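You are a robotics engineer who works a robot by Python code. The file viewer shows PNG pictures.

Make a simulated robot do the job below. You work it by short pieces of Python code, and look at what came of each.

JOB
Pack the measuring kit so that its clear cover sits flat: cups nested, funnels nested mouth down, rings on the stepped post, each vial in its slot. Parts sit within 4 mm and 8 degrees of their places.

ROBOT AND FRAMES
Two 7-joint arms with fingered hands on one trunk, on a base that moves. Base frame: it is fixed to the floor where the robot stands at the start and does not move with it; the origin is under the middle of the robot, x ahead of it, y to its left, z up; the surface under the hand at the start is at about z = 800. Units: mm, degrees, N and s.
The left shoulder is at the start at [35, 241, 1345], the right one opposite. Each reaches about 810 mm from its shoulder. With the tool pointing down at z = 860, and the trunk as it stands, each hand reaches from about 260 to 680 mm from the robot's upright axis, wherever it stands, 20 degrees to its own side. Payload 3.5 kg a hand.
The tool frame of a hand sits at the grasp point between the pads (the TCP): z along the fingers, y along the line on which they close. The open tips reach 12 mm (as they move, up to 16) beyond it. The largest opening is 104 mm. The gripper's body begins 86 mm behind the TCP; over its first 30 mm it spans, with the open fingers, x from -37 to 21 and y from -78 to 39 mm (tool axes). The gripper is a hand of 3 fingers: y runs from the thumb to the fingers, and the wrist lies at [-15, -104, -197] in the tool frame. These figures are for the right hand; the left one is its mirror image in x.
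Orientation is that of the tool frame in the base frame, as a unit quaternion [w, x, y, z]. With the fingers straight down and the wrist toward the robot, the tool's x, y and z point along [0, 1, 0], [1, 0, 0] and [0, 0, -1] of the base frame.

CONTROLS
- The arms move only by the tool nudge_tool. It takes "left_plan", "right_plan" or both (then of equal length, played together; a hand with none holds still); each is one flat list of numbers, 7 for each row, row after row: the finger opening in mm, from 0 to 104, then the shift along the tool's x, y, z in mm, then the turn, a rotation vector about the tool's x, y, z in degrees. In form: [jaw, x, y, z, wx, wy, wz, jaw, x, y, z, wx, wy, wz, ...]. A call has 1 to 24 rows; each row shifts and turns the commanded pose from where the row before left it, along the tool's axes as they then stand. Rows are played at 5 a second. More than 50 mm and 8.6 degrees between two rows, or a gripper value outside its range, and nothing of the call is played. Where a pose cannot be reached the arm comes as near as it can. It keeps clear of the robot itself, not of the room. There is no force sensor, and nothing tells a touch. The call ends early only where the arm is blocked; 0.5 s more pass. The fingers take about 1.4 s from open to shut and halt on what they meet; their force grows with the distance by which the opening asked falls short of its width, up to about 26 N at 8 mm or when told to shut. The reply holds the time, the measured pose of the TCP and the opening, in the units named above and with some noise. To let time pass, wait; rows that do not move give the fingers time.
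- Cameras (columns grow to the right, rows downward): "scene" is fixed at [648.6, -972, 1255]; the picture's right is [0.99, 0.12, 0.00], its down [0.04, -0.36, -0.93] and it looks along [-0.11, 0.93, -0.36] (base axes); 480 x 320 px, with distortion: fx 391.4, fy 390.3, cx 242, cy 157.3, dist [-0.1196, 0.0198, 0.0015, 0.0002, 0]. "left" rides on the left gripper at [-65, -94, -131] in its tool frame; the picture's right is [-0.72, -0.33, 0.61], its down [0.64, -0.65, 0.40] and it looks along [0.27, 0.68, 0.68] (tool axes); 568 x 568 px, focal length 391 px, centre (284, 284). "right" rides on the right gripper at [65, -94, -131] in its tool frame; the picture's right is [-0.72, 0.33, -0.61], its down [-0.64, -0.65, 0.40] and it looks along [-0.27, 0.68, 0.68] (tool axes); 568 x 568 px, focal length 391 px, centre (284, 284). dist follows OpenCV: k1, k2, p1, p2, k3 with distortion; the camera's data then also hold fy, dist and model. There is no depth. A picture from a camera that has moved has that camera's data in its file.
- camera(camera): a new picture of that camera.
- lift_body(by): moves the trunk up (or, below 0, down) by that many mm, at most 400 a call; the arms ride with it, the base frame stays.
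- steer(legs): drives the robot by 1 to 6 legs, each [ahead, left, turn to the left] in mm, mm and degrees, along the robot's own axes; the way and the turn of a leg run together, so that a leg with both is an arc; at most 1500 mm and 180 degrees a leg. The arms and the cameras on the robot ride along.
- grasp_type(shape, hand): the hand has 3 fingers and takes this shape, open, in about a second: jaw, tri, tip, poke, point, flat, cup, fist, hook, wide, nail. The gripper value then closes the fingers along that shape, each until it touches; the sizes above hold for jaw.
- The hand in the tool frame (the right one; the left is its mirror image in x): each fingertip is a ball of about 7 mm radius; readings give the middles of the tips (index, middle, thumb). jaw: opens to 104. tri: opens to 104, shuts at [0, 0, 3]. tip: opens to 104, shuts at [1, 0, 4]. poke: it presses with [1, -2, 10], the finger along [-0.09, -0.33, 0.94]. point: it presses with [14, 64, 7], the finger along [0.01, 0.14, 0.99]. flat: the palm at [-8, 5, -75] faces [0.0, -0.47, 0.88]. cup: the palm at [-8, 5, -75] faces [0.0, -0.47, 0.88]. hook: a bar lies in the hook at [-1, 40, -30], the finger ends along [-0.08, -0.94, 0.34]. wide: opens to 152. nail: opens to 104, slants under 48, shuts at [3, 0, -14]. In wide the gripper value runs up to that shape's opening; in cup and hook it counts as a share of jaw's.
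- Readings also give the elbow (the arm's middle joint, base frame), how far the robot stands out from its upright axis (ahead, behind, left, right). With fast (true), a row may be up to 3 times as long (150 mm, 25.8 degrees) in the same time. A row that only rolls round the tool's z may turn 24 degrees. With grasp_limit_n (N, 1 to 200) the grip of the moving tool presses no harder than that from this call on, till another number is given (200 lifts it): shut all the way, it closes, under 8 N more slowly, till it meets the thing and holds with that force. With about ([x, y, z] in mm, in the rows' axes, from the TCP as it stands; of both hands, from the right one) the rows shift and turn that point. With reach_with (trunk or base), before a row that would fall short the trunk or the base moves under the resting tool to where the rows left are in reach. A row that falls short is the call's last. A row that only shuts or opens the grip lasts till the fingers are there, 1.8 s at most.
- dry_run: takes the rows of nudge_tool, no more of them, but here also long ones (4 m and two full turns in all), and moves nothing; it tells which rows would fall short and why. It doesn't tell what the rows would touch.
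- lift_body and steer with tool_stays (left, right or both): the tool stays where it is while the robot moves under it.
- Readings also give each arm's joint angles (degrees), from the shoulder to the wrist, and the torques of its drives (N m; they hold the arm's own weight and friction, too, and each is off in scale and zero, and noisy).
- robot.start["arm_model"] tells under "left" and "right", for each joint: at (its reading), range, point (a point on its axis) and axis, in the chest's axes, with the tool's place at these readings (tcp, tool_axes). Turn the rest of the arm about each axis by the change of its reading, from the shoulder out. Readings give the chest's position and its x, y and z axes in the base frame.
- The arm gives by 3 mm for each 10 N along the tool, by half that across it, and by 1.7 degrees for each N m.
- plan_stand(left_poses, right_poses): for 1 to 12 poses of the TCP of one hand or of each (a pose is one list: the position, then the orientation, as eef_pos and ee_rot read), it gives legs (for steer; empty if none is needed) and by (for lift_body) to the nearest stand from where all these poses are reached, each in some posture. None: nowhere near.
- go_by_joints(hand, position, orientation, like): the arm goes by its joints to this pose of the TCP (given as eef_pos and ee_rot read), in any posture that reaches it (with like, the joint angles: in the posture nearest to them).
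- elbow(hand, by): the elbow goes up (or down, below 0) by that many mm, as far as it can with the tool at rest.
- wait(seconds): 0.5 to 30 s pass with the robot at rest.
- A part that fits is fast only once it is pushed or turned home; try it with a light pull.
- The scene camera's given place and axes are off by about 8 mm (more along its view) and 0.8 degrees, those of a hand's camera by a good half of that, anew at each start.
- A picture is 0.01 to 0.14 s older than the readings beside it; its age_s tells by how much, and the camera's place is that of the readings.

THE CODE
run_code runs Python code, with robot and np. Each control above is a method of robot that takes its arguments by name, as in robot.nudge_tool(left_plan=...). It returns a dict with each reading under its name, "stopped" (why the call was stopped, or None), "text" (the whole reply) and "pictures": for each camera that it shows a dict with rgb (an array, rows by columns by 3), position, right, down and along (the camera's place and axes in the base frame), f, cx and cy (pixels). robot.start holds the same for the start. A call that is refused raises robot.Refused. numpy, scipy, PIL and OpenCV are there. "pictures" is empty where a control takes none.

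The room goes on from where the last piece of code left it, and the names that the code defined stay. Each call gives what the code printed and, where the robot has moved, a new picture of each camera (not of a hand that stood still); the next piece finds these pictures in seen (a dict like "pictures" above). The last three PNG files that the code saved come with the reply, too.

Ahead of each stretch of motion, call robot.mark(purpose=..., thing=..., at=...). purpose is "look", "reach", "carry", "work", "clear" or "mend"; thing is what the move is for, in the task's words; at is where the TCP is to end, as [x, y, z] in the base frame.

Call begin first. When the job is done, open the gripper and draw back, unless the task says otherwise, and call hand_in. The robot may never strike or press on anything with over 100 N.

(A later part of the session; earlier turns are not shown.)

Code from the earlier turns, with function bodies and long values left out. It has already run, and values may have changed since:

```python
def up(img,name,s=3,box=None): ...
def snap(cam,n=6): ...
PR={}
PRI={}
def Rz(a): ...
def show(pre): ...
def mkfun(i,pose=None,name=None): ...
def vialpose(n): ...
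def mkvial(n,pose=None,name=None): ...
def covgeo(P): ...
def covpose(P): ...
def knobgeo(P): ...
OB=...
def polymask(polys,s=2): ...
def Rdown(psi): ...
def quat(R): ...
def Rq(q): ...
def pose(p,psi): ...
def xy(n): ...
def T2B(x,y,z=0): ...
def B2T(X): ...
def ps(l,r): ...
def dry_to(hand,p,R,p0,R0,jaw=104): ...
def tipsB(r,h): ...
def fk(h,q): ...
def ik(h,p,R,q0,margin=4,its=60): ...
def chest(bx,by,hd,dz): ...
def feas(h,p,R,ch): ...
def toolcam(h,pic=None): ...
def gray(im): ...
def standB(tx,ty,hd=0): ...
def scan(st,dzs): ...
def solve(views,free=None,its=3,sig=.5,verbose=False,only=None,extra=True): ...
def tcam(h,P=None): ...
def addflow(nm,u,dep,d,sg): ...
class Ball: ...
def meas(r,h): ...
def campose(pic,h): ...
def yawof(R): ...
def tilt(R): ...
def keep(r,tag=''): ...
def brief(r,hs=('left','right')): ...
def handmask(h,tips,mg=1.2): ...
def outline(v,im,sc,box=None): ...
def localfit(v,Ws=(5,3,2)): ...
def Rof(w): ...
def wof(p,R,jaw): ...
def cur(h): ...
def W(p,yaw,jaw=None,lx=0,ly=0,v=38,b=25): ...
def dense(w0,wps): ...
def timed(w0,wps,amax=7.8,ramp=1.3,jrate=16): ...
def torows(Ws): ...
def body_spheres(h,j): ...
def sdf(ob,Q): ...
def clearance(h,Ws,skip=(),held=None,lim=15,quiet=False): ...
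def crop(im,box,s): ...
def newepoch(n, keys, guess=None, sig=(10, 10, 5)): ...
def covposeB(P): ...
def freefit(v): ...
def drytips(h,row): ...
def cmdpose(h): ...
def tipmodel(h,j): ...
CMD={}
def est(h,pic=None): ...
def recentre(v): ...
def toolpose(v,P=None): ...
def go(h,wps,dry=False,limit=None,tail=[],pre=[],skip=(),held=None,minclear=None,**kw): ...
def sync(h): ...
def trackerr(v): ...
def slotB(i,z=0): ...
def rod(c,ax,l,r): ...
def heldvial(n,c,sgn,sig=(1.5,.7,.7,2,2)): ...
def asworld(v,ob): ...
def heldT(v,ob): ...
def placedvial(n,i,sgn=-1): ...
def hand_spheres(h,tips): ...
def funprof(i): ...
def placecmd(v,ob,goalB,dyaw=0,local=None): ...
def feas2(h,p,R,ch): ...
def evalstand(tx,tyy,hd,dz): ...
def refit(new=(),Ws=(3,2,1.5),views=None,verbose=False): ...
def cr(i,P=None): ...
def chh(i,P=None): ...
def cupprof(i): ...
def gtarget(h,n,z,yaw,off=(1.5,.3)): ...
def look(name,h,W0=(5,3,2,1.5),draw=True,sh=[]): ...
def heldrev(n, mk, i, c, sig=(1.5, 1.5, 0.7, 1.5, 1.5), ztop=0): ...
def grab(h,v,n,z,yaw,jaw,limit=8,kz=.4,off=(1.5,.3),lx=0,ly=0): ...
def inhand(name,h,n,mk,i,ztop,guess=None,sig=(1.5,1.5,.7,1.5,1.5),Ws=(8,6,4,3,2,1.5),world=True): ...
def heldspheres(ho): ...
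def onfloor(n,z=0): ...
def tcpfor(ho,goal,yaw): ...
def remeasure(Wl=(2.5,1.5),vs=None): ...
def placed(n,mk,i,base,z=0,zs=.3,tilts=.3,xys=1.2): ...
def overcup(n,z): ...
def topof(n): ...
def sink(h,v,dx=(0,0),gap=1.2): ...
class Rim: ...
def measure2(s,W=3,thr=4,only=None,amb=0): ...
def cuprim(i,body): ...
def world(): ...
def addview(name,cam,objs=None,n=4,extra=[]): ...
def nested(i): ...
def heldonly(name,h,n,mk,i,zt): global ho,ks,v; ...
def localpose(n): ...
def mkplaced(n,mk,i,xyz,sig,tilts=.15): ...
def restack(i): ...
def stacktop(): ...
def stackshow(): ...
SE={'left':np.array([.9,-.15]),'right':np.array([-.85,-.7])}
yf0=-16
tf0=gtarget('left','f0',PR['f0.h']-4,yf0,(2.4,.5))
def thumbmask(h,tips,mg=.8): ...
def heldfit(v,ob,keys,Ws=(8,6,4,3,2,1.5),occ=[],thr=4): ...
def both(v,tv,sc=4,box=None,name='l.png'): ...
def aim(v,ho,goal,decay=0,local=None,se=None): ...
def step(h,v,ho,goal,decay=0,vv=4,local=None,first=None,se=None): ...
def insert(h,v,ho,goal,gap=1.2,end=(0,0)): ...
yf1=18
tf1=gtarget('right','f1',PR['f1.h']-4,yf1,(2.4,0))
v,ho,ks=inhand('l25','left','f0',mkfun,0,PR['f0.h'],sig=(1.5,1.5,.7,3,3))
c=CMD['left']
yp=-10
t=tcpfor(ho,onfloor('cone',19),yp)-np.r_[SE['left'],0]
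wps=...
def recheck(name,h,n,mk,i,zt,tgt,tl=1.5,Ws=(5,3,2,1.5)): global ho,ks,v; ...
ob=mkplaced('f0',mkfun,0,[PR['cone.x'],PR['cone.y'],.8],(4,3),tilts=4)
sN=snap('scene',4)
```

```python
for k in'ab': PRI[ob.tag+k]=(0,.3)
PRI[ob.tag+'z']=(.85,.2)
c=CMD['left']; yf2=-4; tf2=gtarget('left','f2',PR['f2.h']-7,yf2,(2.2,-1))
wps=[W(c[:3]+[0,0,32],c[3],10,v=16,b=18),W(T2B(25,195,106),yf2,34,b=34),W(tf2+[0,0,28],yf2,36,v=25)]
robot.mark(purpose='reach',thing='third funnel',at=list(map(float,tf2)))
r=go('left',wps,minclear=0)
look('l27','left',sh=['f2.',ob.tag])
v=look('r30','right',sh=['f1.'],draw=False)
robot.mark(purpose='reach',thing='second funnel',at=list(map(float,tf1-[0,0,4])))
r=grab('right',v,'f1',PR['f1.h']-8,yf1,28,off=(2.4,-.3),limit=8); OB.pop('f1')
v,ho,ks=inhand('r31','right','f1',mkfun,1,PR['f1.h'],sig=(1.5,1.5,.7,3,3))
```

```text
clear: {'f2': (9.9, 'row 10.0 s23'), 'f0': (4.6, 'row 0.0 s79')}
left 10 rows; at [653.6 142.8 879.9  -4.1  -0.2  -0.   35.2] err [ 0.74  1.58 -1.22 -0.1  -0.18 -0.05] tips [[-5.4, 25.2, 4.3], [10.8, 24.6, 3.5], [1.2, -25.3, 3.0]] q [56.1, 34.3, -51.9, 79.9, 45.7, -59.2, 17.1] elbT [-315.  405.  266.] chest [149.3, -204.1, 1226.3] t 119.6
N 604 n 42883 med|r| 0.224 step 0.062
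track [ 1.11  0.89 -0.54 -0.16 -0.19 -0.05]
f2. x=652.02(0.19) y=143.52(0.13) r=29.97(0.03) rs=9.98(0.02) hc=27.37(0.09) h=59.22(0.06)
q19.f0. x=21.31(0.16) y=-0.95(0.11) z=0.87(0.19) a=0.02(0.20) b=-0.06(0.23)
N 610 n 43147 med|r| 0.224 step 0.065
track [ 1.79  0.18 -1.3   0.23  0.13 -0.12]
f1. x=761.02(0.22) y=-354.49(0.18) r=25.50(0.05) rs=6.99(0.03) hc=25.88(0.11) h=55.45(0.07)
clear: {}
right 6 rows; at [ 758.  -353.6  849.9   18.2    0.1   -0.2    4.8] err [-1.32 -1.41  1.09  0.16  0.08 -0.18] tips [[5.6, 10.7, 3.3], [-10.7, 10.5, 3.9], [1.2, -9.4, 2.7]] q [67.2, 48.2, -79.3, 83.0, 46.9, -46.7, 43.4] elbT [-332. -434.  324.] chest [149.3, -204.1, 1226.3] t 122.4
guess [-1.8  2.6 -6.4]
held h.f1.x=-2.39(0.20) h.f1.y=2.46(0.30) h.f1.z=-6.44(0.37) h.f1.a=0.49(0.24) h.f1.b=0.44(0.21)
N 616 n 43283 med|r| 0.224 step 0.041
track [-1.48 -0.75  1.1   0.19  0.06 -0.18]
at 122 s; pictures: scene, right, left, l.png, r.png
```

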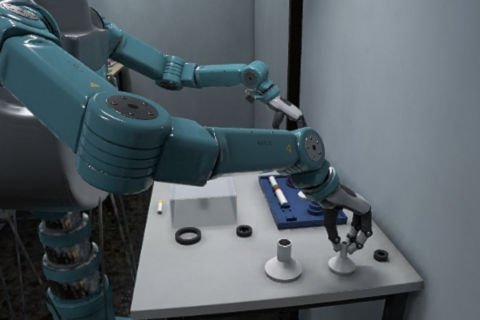

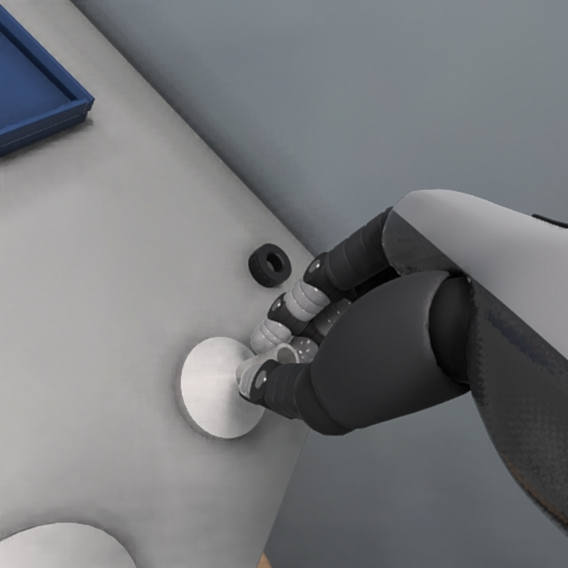

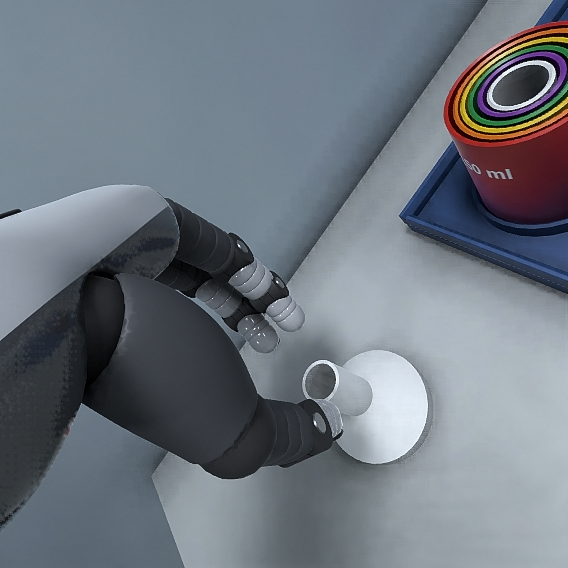

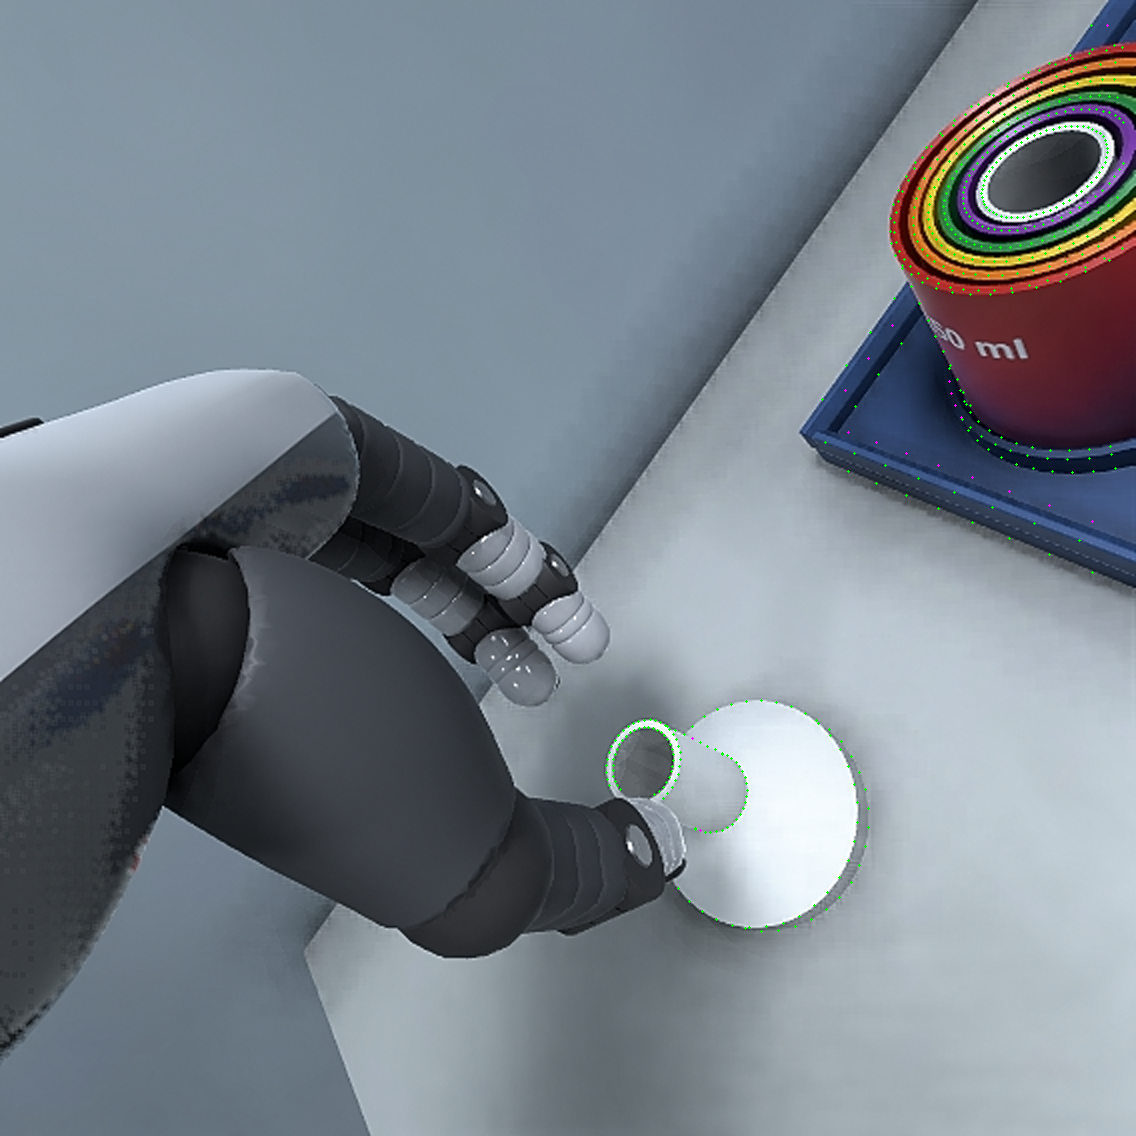

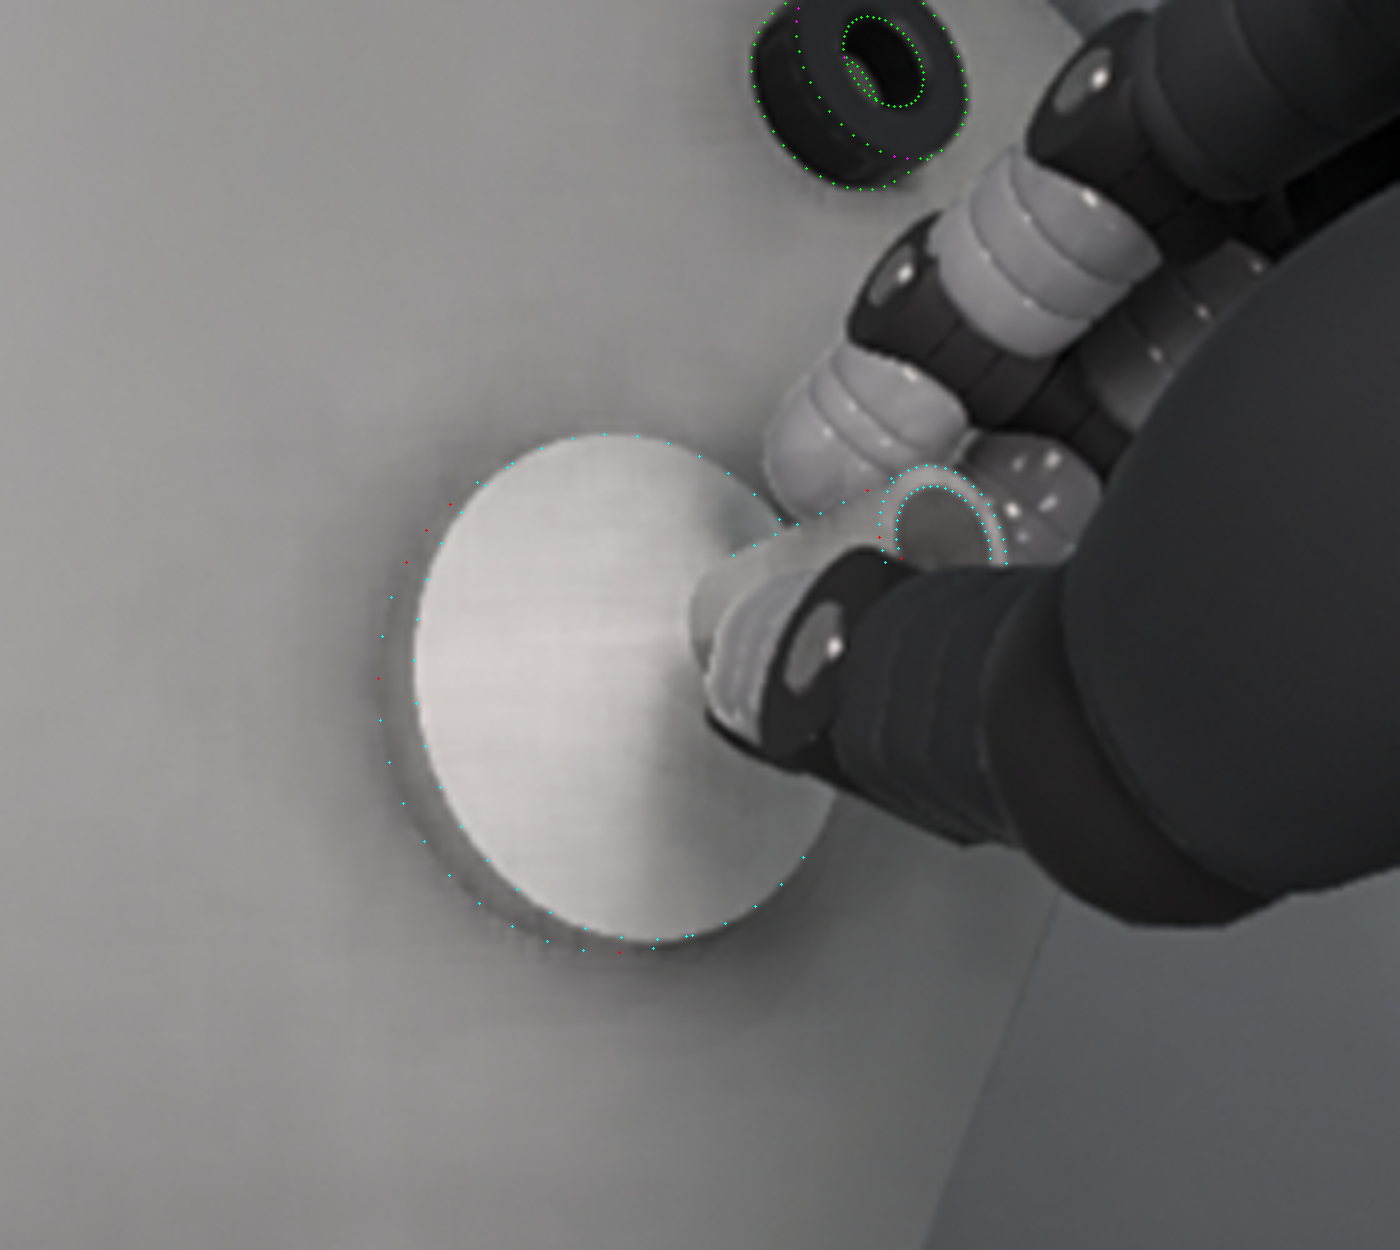

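```python
c=CMD['right']; yp=26; t=tcpfor(ho,topof('f0')-[0,0,10],yp)-np.r_[SE['right'],0]
wps=[W(c[:3]+[0,0,60],c[3],v=16,b=30),W(T2B(18,-120,136),22,v=36,b=50),W(t+[0,-2,30],yp,v=32,b=14),W(t,yp,v=9)]
robot.mark(purpose='carry',thing='second funnel',at=list(map(float,t-[0,0,41])))
r=go('right',wps,held=heldspheres(ho)[:-16] if False else np.array([q for q in heldspheres(ho)]),minclear=3)
def throat(v,ho,z,tgt):
    p,R=toolpose(v); o,Ro=ho.pose(PR); a=B2T(p+R@(o+Ro@[0,0,z])); off=a-B2T(tgt); print('throat off',off.round(2)); return off
recheck('r32','right','f1',mkfun,1,PR['f1.h'],lambda:topof('f0'),tl=3,Ws=(8,5,3,2,1.5)); throat(v,ho,25,topof('f0')); show([OB['f0'].tag])
```

```text
clear: {'table': (-1.3, 'row 0.0 s98')}
right 16 rows; at [700.  -80.8 901.1  25.9   0.   -0.1   4.8] err [-0.53 -1.59 -0.09 -0.09  0.02 -0.13] tips [[6.6, 10.0, 3.9], [-10.7, 10.5, 3.9], [0.2, -9.8, 3.1]] q [76.8, 12.4, -83.5, 73.4, 40.6, -63.6, 56.6] elbT [-243. -266.  326.] chest [150.2, -203.1, 1225.0] t 126.0
guess [-2.4  2.5 -6.4]
held h.f1.x=-2.28(0.18) h.f1.y=2.66(0.25) h.f1.z=-6.61(0.29) h.f1.a=1.30(0.23) h.f1.b=0.49(0.20)
N 622 n 44177 med|r| 0.223 step 0.042
track [-0.95 -0.88 -0.11 -0.05  0.01 -0.16]
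foot [20.54 -1.21 51.36] axis [ 1.35 -0.06] target [21.26 -0.98 61.28] off [-0.72 -0.24 -9.92]
throat off [-0.14 -0.26 15.07]
q19.f0. x=21.32(0.13) y=-0.94(0.09) z=0.85(0.18) a=0.04(0.20) b=-0.06(0.23)
at 126 s; pictures: scene, right, r.png
```

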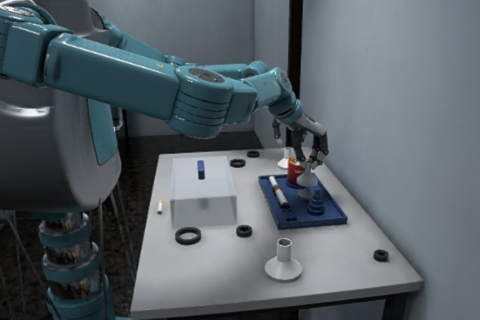

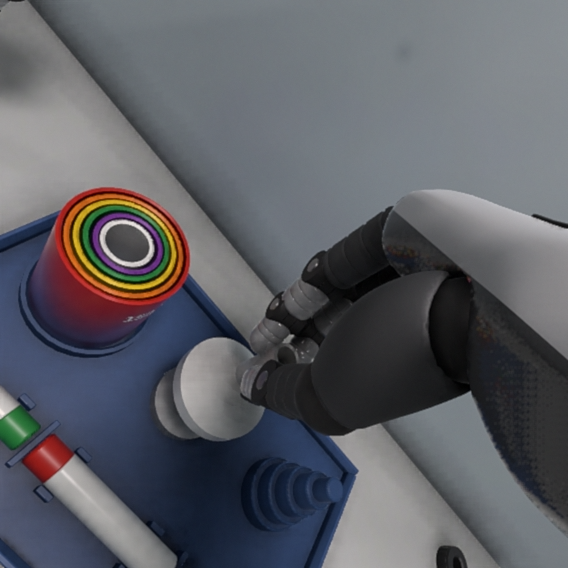

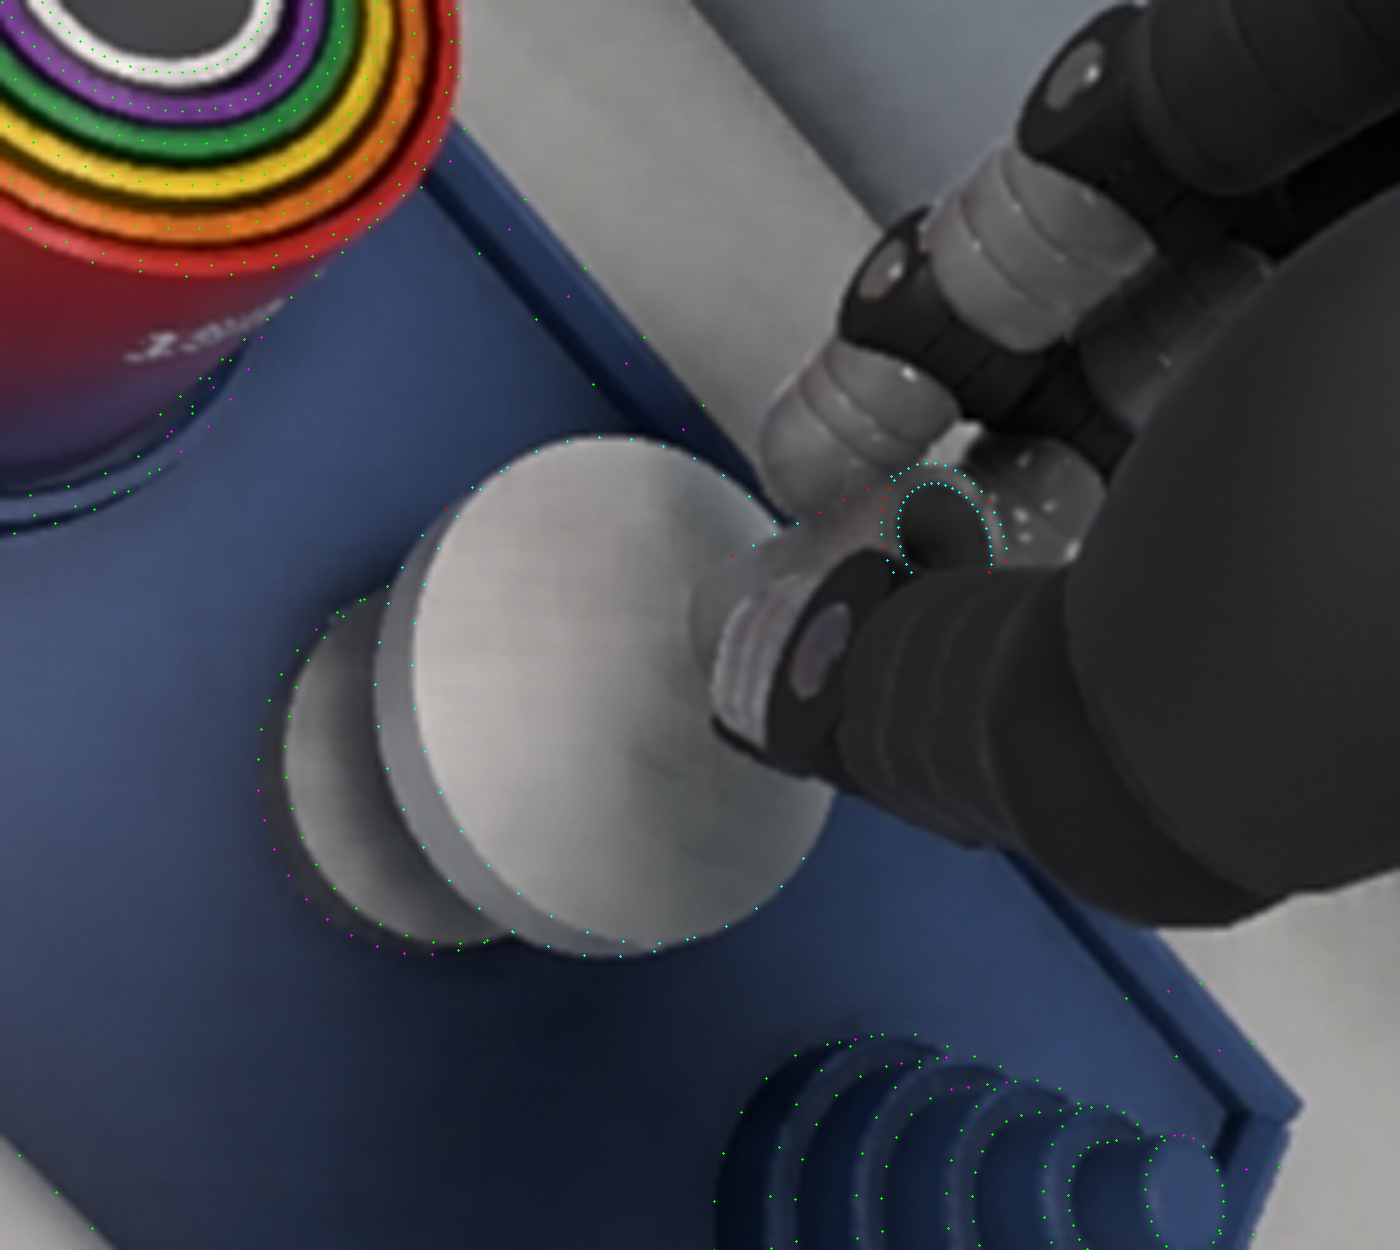

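```python
r=step('right',v,ho,topof('f0')+[0,0,3.5],local=[0,0,25],first=2,vv=5)
recheck('r33','right','f1',mkfun,1,PR['f1.h'],lambda:topof('f0'),tl=3); off=throat(v,ho,25,topof('f0'))
```

```text
shift [  0.07   0.29 -11.57]
clear: {}
right 4 rows; at [700.5 -78.6 891.1  26.   -0.   -0.2   5.3] err [-0.04  0.41  1.43 -0.03 -0.   -0.23] tips [[6.2, 10.2, 3.0], [-10.7, 10.5, 3.9], [0.2, -9.8, 3.1]] q [75.8, 11.8, -83.7, 72.0, 39.8, -62.4, 56.5] elbT [-242. -260.  317.] chest [150.2, -203.0, 1225.0] t 127.2
guess [-2.3  2.7 -6.6]
held h.f1.x=-2.63(0.18) h.f1.y=2.27(0.26) h.f1.z=-6.80(0.29) h.f1.a=0.46(0.22) h.f1.b=1.54(0.19)
N 628 n 45048 med|r| 0.222 step 0.041
track [-0.26 -0.13  1.39 -0.04 -0.02 -0.17]
foot [21.82  0.33 41.49] axis [ 0.72 -1.25] target [21.28 -0.95 61.25] off [  0.54   1.29 -19.76]
throat off [0.86 0.74 5.23]
at 127 s; pictures: scene, right, r.png
```

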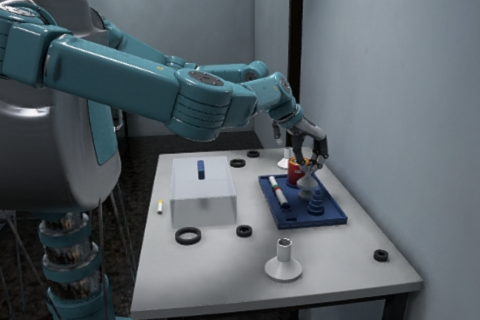

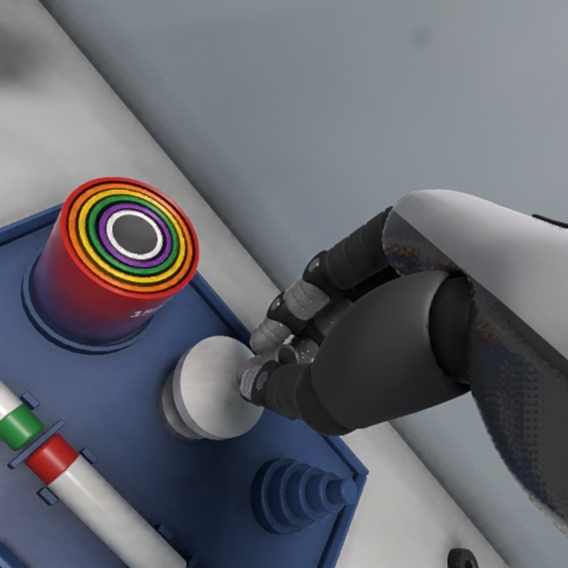

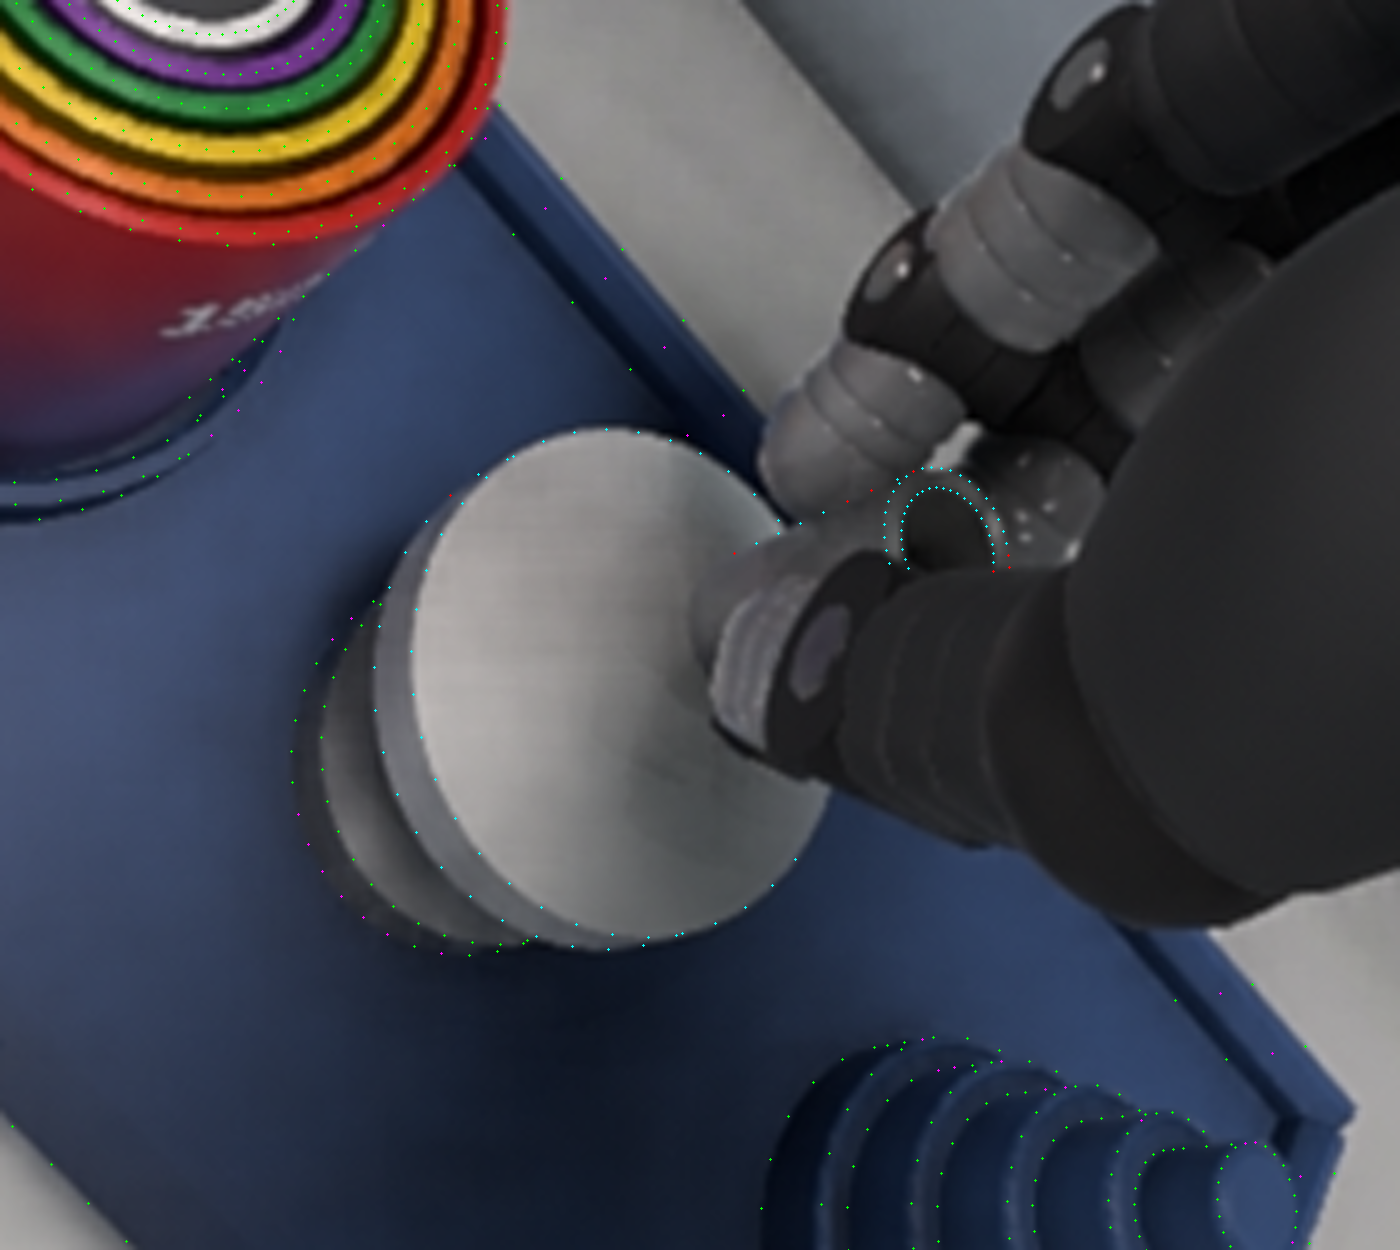

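```python
r=step('right',v,ho,topof('f0')+Rz(14)@[.25,.25,-8],local=[0,0,25],first=1,vv=3.5)
old=np.array([PR[k] for k in ks])
recheck('r34','right','f1',mkfun,1,PR['f1.h'],lambda:topof('f0'),tl=3); off=throat(v,ho,33,topof('f0')); print('slip',(np.array([PR[k] for k in ks])-old).round(2))
```

```text
shift [ -0.47  -0.63 -13.23]
clear: {'f0': (5.6, 'row 6.0 s23')}
right 6 rows; at [698.9 -81.  876.9  25.8  -0.   -0.2   5.6] err [-1.22 -1.41  0.48 -0.16 -0.   -0.21] tips [[6.2, 10.2, 3.0], [-11.0, 10.4, 4.3], [0.2, -9.8, 3.1]] q [74.4, 11.8, -84.1, 71.3, 38.6, -61.1, 56.8] elbT [-246. -260.  313.] chest [150.2, -203.0, 1225.0] t 128.8
guess [-2.6  2.3 -6.8]
held h.f1.x=-2.64(0.19) h.f1.y=2.10(0.26) h.f1.z=-6.91(0.30) h.f1.a=-0.06(0.23) h.f1.b=0.36(0.22)
N 634 n 45935 med|r| 0.22 step 0.042
track [-1.06 -0.91  1.21 -0.07 -0.02 -0.17]
foot [20.83 -1.77 28.17] axis [-0.05 -0.2 ] target [21.29 -0.97 61.25] off [ -0.46  -0.8  -33.08]
throat off [-0.49 -0.92 -0.08]
slip [-0.01 -0.17 -0.1  -0.53 -1.18]
at 129 s; pictures: scene, right, r.png
```

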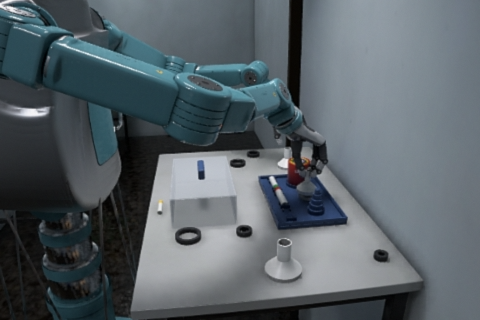

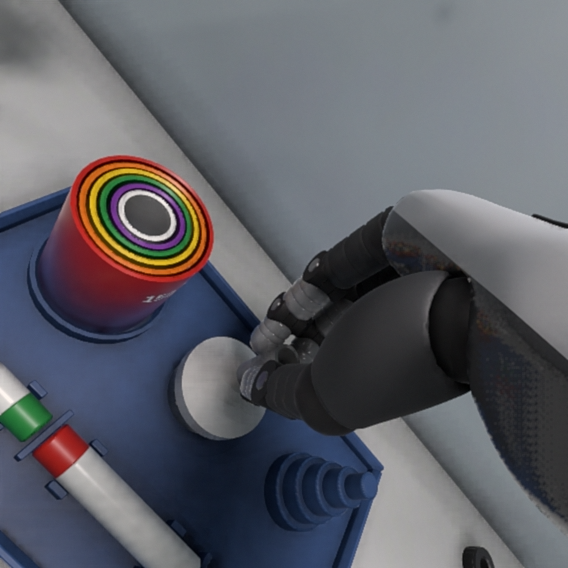

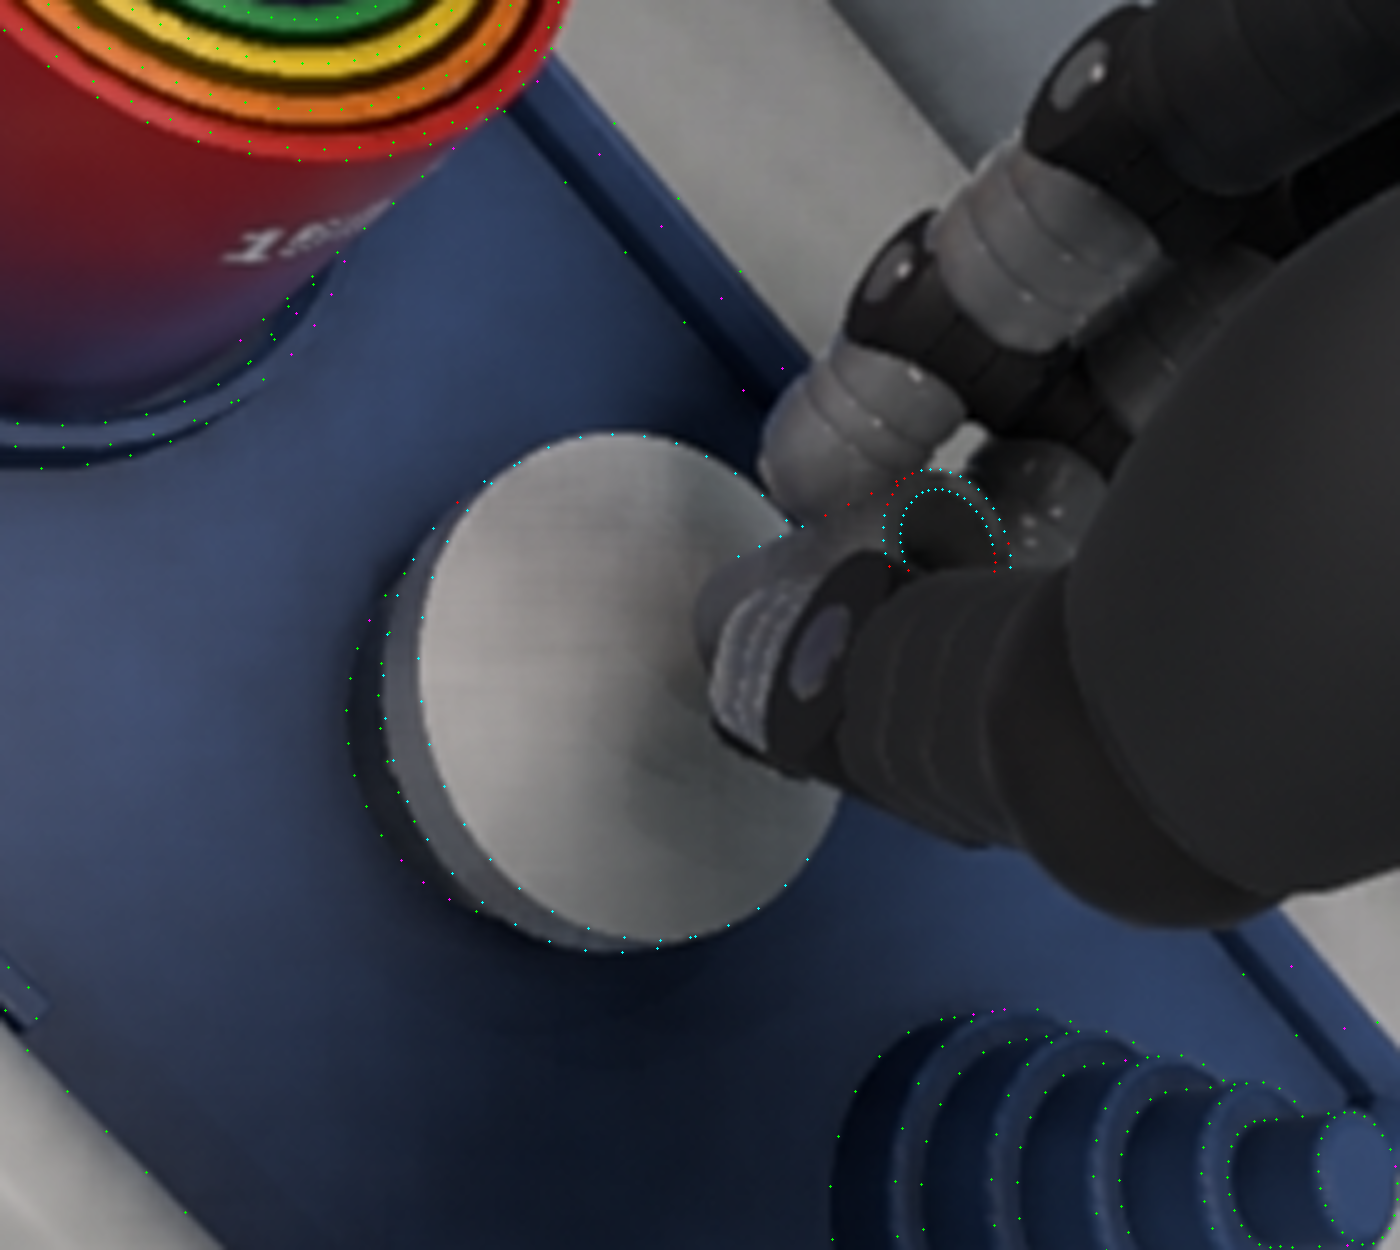

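```python
r=step('right',v,ho,onfloor('cone',2.4)+Rz(14)@[-.2,-.4,0],first=4,vv=6)
robot.mark(purpose='clear',thing='second funnel',at=list(map(float,CMD['right'][:3]+[0,0,30])))
r=go('right',[],tail=[28])
def funplaced(i):
    for j in range(i): OB[f'f{j}']=__import__('copy').copy(OB[f'f{j}']); OB[f'f{j}'].w=0
    ob=mkplaced(f'f{i}',mkfun,i,[PR['cone.x'],PR['cone.y'],1],(2,2),tilts=2); ob.circ=[1,2,3,4,5]; return ob
ob=funplaced(1); v=look('r35','right',W0=(6,4,3,2,1.5),draw=False,sh=[ob.tag]); v.draw('r.png',6,(150,300,330,460))
```

```text
shift [  0.45   1.56 -16.64]
clear: {'f0': (0.1, 'row 4.5 s79')}
right 6 rows; at [698.6 -79.  860.4  25.9  -0.   -0.2   5.6] err [-1.94 -0.95  0.63 -0.13 -0.01 -0.16] tips [[6.2, 10.2, 3.0], [-11.0, 10.4, 4.3], [0.2, -9.8, 3.1]] q [72.7, 10.7, -84.4, 68.7, 37.2, -59.0, 56.9] elbT [-249. -252.  301.] chest [150.2, -203.0, 1225.0] t 130.3
right 1 rows; at [698.5 -79.1 860.3  25.9  -0.   -0.2  28.3] err [-2.09 -1.07  0.53 -0.13 -0.   -0.17] tips [[6.1, 21.4, 3.6], [-11.7, 21.2, 4.5], [-0.5, -21.6, 3.2]] q [72.7, 10.7, -84.4, 68.7, 37.1, -59.1, 56.9] elbT [-249. -252.  301.] chest [150.2, -203.0, 1225.0] t 131.7
N 645 n 46868 med|r| 0.219 step 0.058
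track [-1.81 -1.24 -0.56 -0.09  0.01 -0.16]
q20.f1. x=20.74(0.32) y=-0.63(0.16) z=1.27(0.58) a=-0.25(0.23) b=-0.33(0.28)
at 132 s; pictures: scene, right, r.png
```

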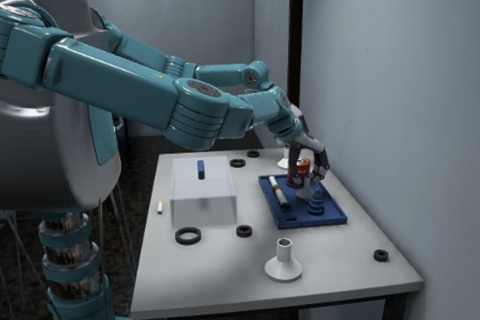

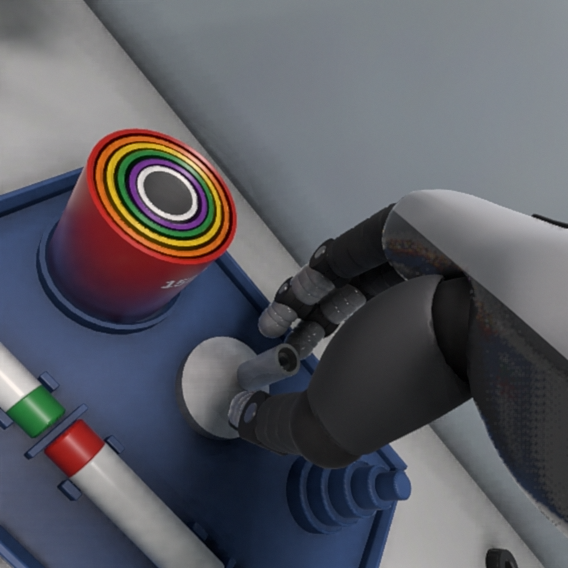

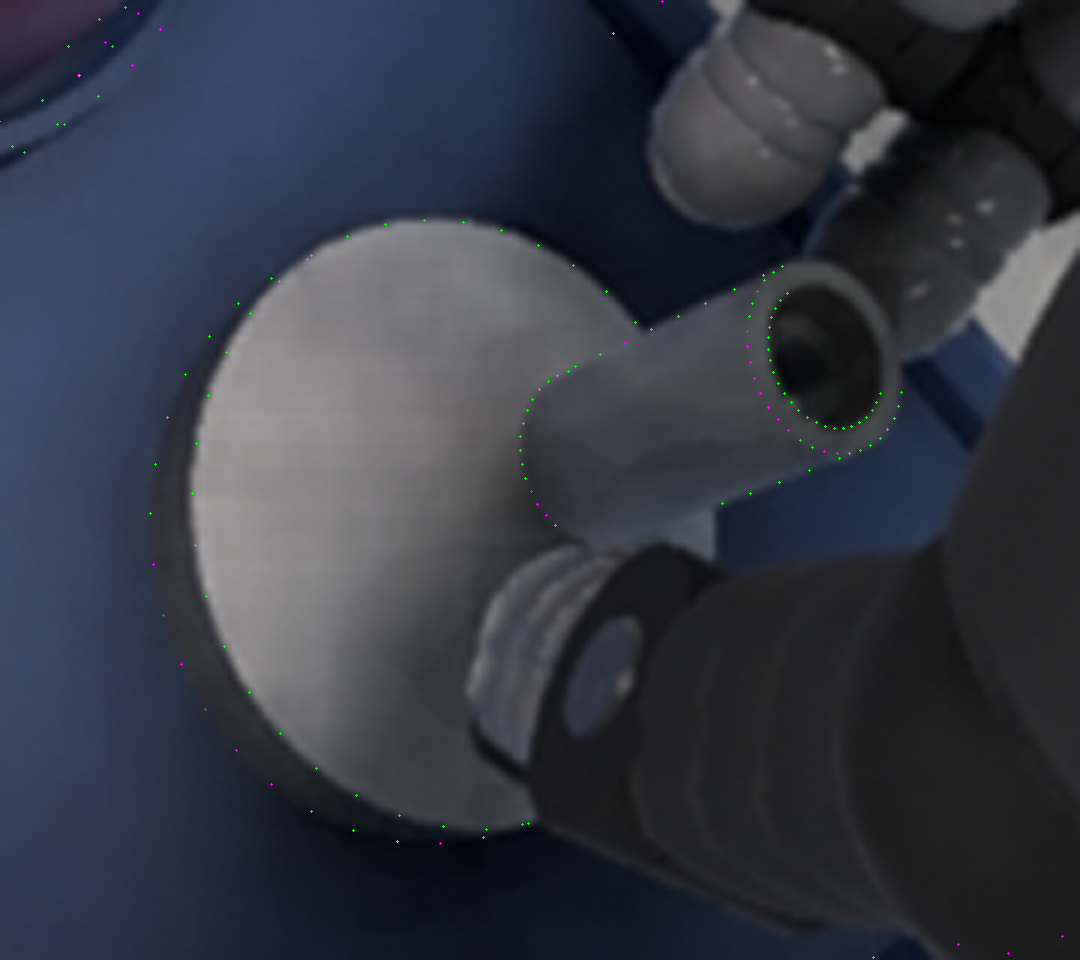

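```python
for k in'ab': PRI[ob.tag+k]=(0,.3)
PRI[ob.tag+'z']=(.85,.2)
c=CMD['right']; yf3=30; tf3=gtarget('right','f3',PR['f3.h']-7,yf3,(2,-1))
wps=[W(c[:3]+[0,0,42],c[3],28,v=16,b=16),W(T2B(-82,-235,106),yf3,40,b=36),W(tf3+[0,0,28],yf3,42,v=25)]
robot.mark(purpose='reach',thing='largest funnel',at=list(map(float,tf3)))
r=go('right',wps,minclear=0)
look('r36','right',sh=['f3.',ob.tag],draw=False)
v=look('l28','left',sh=['f2.'],draw=False)
robot.mark(purpose='reach',thing='third funnel',at=list(map(float,tf2)))
r=grab('left',v,'f2',PR['f2.h']-7,yf2,34,off=(2.2,-.5),limit=8); OB.pop('f2')
v,ho,ks=inhand('l29','left','f2',mkfun,2,PR['f2.h'],sig=(1.5,1.5,.7,3,3))
c=CMD['left']; yp=-6; t=tcpfor(ho,topof('f1')-[0,0,10],yp)-np.r_[SE['left'],0]*.5
wps=[W(c[:3]+[0,0,70],c[3],v=16,b=28),W(T2B(22,85,146),-5,v=34,b=40),W(t+[0,1,38],yp,v=28,b=12),W(t,yp,v=9)]
Ws=go('left',wps,held=heldspheres(ho),dry=True)
```

```text
clear: {'f0': (10.9, 'row 0.8 s79'), 'f1': (7.1, 'row 1.2 s79')}
right 12 rows; at [ 649.9 -373.3  886.9   29.9    0.1    0.4   41.1] err [ 0.05 -1.67  1.39 -0.1   0.07  0.35] tips [[6.3, 27.6, 3.7], [-11.3, 27.6, 4.0], [0.0, -28.9, 3.1]] q [68.6, 67.6, -84.1, 113.1, 46.9, -46.0, 44.2] elbT [-399. -493.  359.] chest [150.1, -203.0, 1225.2] t 134.5
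N 651 n 47332 med|r| 0.22 step 0.063
track [-0.09 -1.57  1.79 -0.11  0.07  0.37]
f3. x=650.04(0.20) y=-373.90(0.17) r=34.52(0.05) rs=12.98(0.05) hc=28.80(0.13) h=63.54(0.10)
q20.f1. x=21.10(0.14) y=-0.78(0.12) z=0.64(0.14) a=-0.10(0.15) b=-0.16(0.17)
N 657 n 47858 med|r| 0.218 step 0.063
track [ 1.08  0.6  -0.75 -0.18 -0.19 -0.01]
f2. x=651.98(0.19) y=143.51(0.13) r=29.97(0.03) rs=9.98(0.02) hc=27.34(0.08) h=59.20(0.06)
clear: {}
left 6 rows; at [653.2 140.3 853.1  -4.1  -0.3  -0.   14. ] err [ 1.66 -0.53 -0.32 -0.14 -0.26 -0.02] tips [[-7.3, 10.7, 3.7], [10.6, 13.6, 3.2], [-0.4, -16.2, 2.8]] q [54.1, 33.3, -52.4, 77.4, 44.3, -55.8, 16.5] elbT [-315.  403.  258.] chest [150.1, -203.0, 1225.2] t 137.2
guess [ 3.1 -1.4 -7. ]
held h.f2.x=2.95(0.17) h.f2.y=-1.58(0.27) h.f2.z=-7.07(0.33) h.f2.a=0.24(0.21) h.f2.b=0.08(0.17)
N 663 n 48184 med|r| 0.217 step 0.062
track [ 1.14  0.48 -0.47 -0.11 -0.21  0.02]
clear: {'c5': (10.4, 'row 7.5 s145'), 'c4': (10.4, 'row 7.5 s145'), 'c3': (11.5, 'row 7.5 s145'), 'c2': (11.7, 'row 7.8 s145'), 'c1': (12.4, 'row 7.8 s145'), 'c0': (13.0, 'row 8.0 s145'), 'table': (0.2, 'row 0.0 s147')}
DRY 17 every row is in reach
at 137 s; pictures: scene, right, left, l.png
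```

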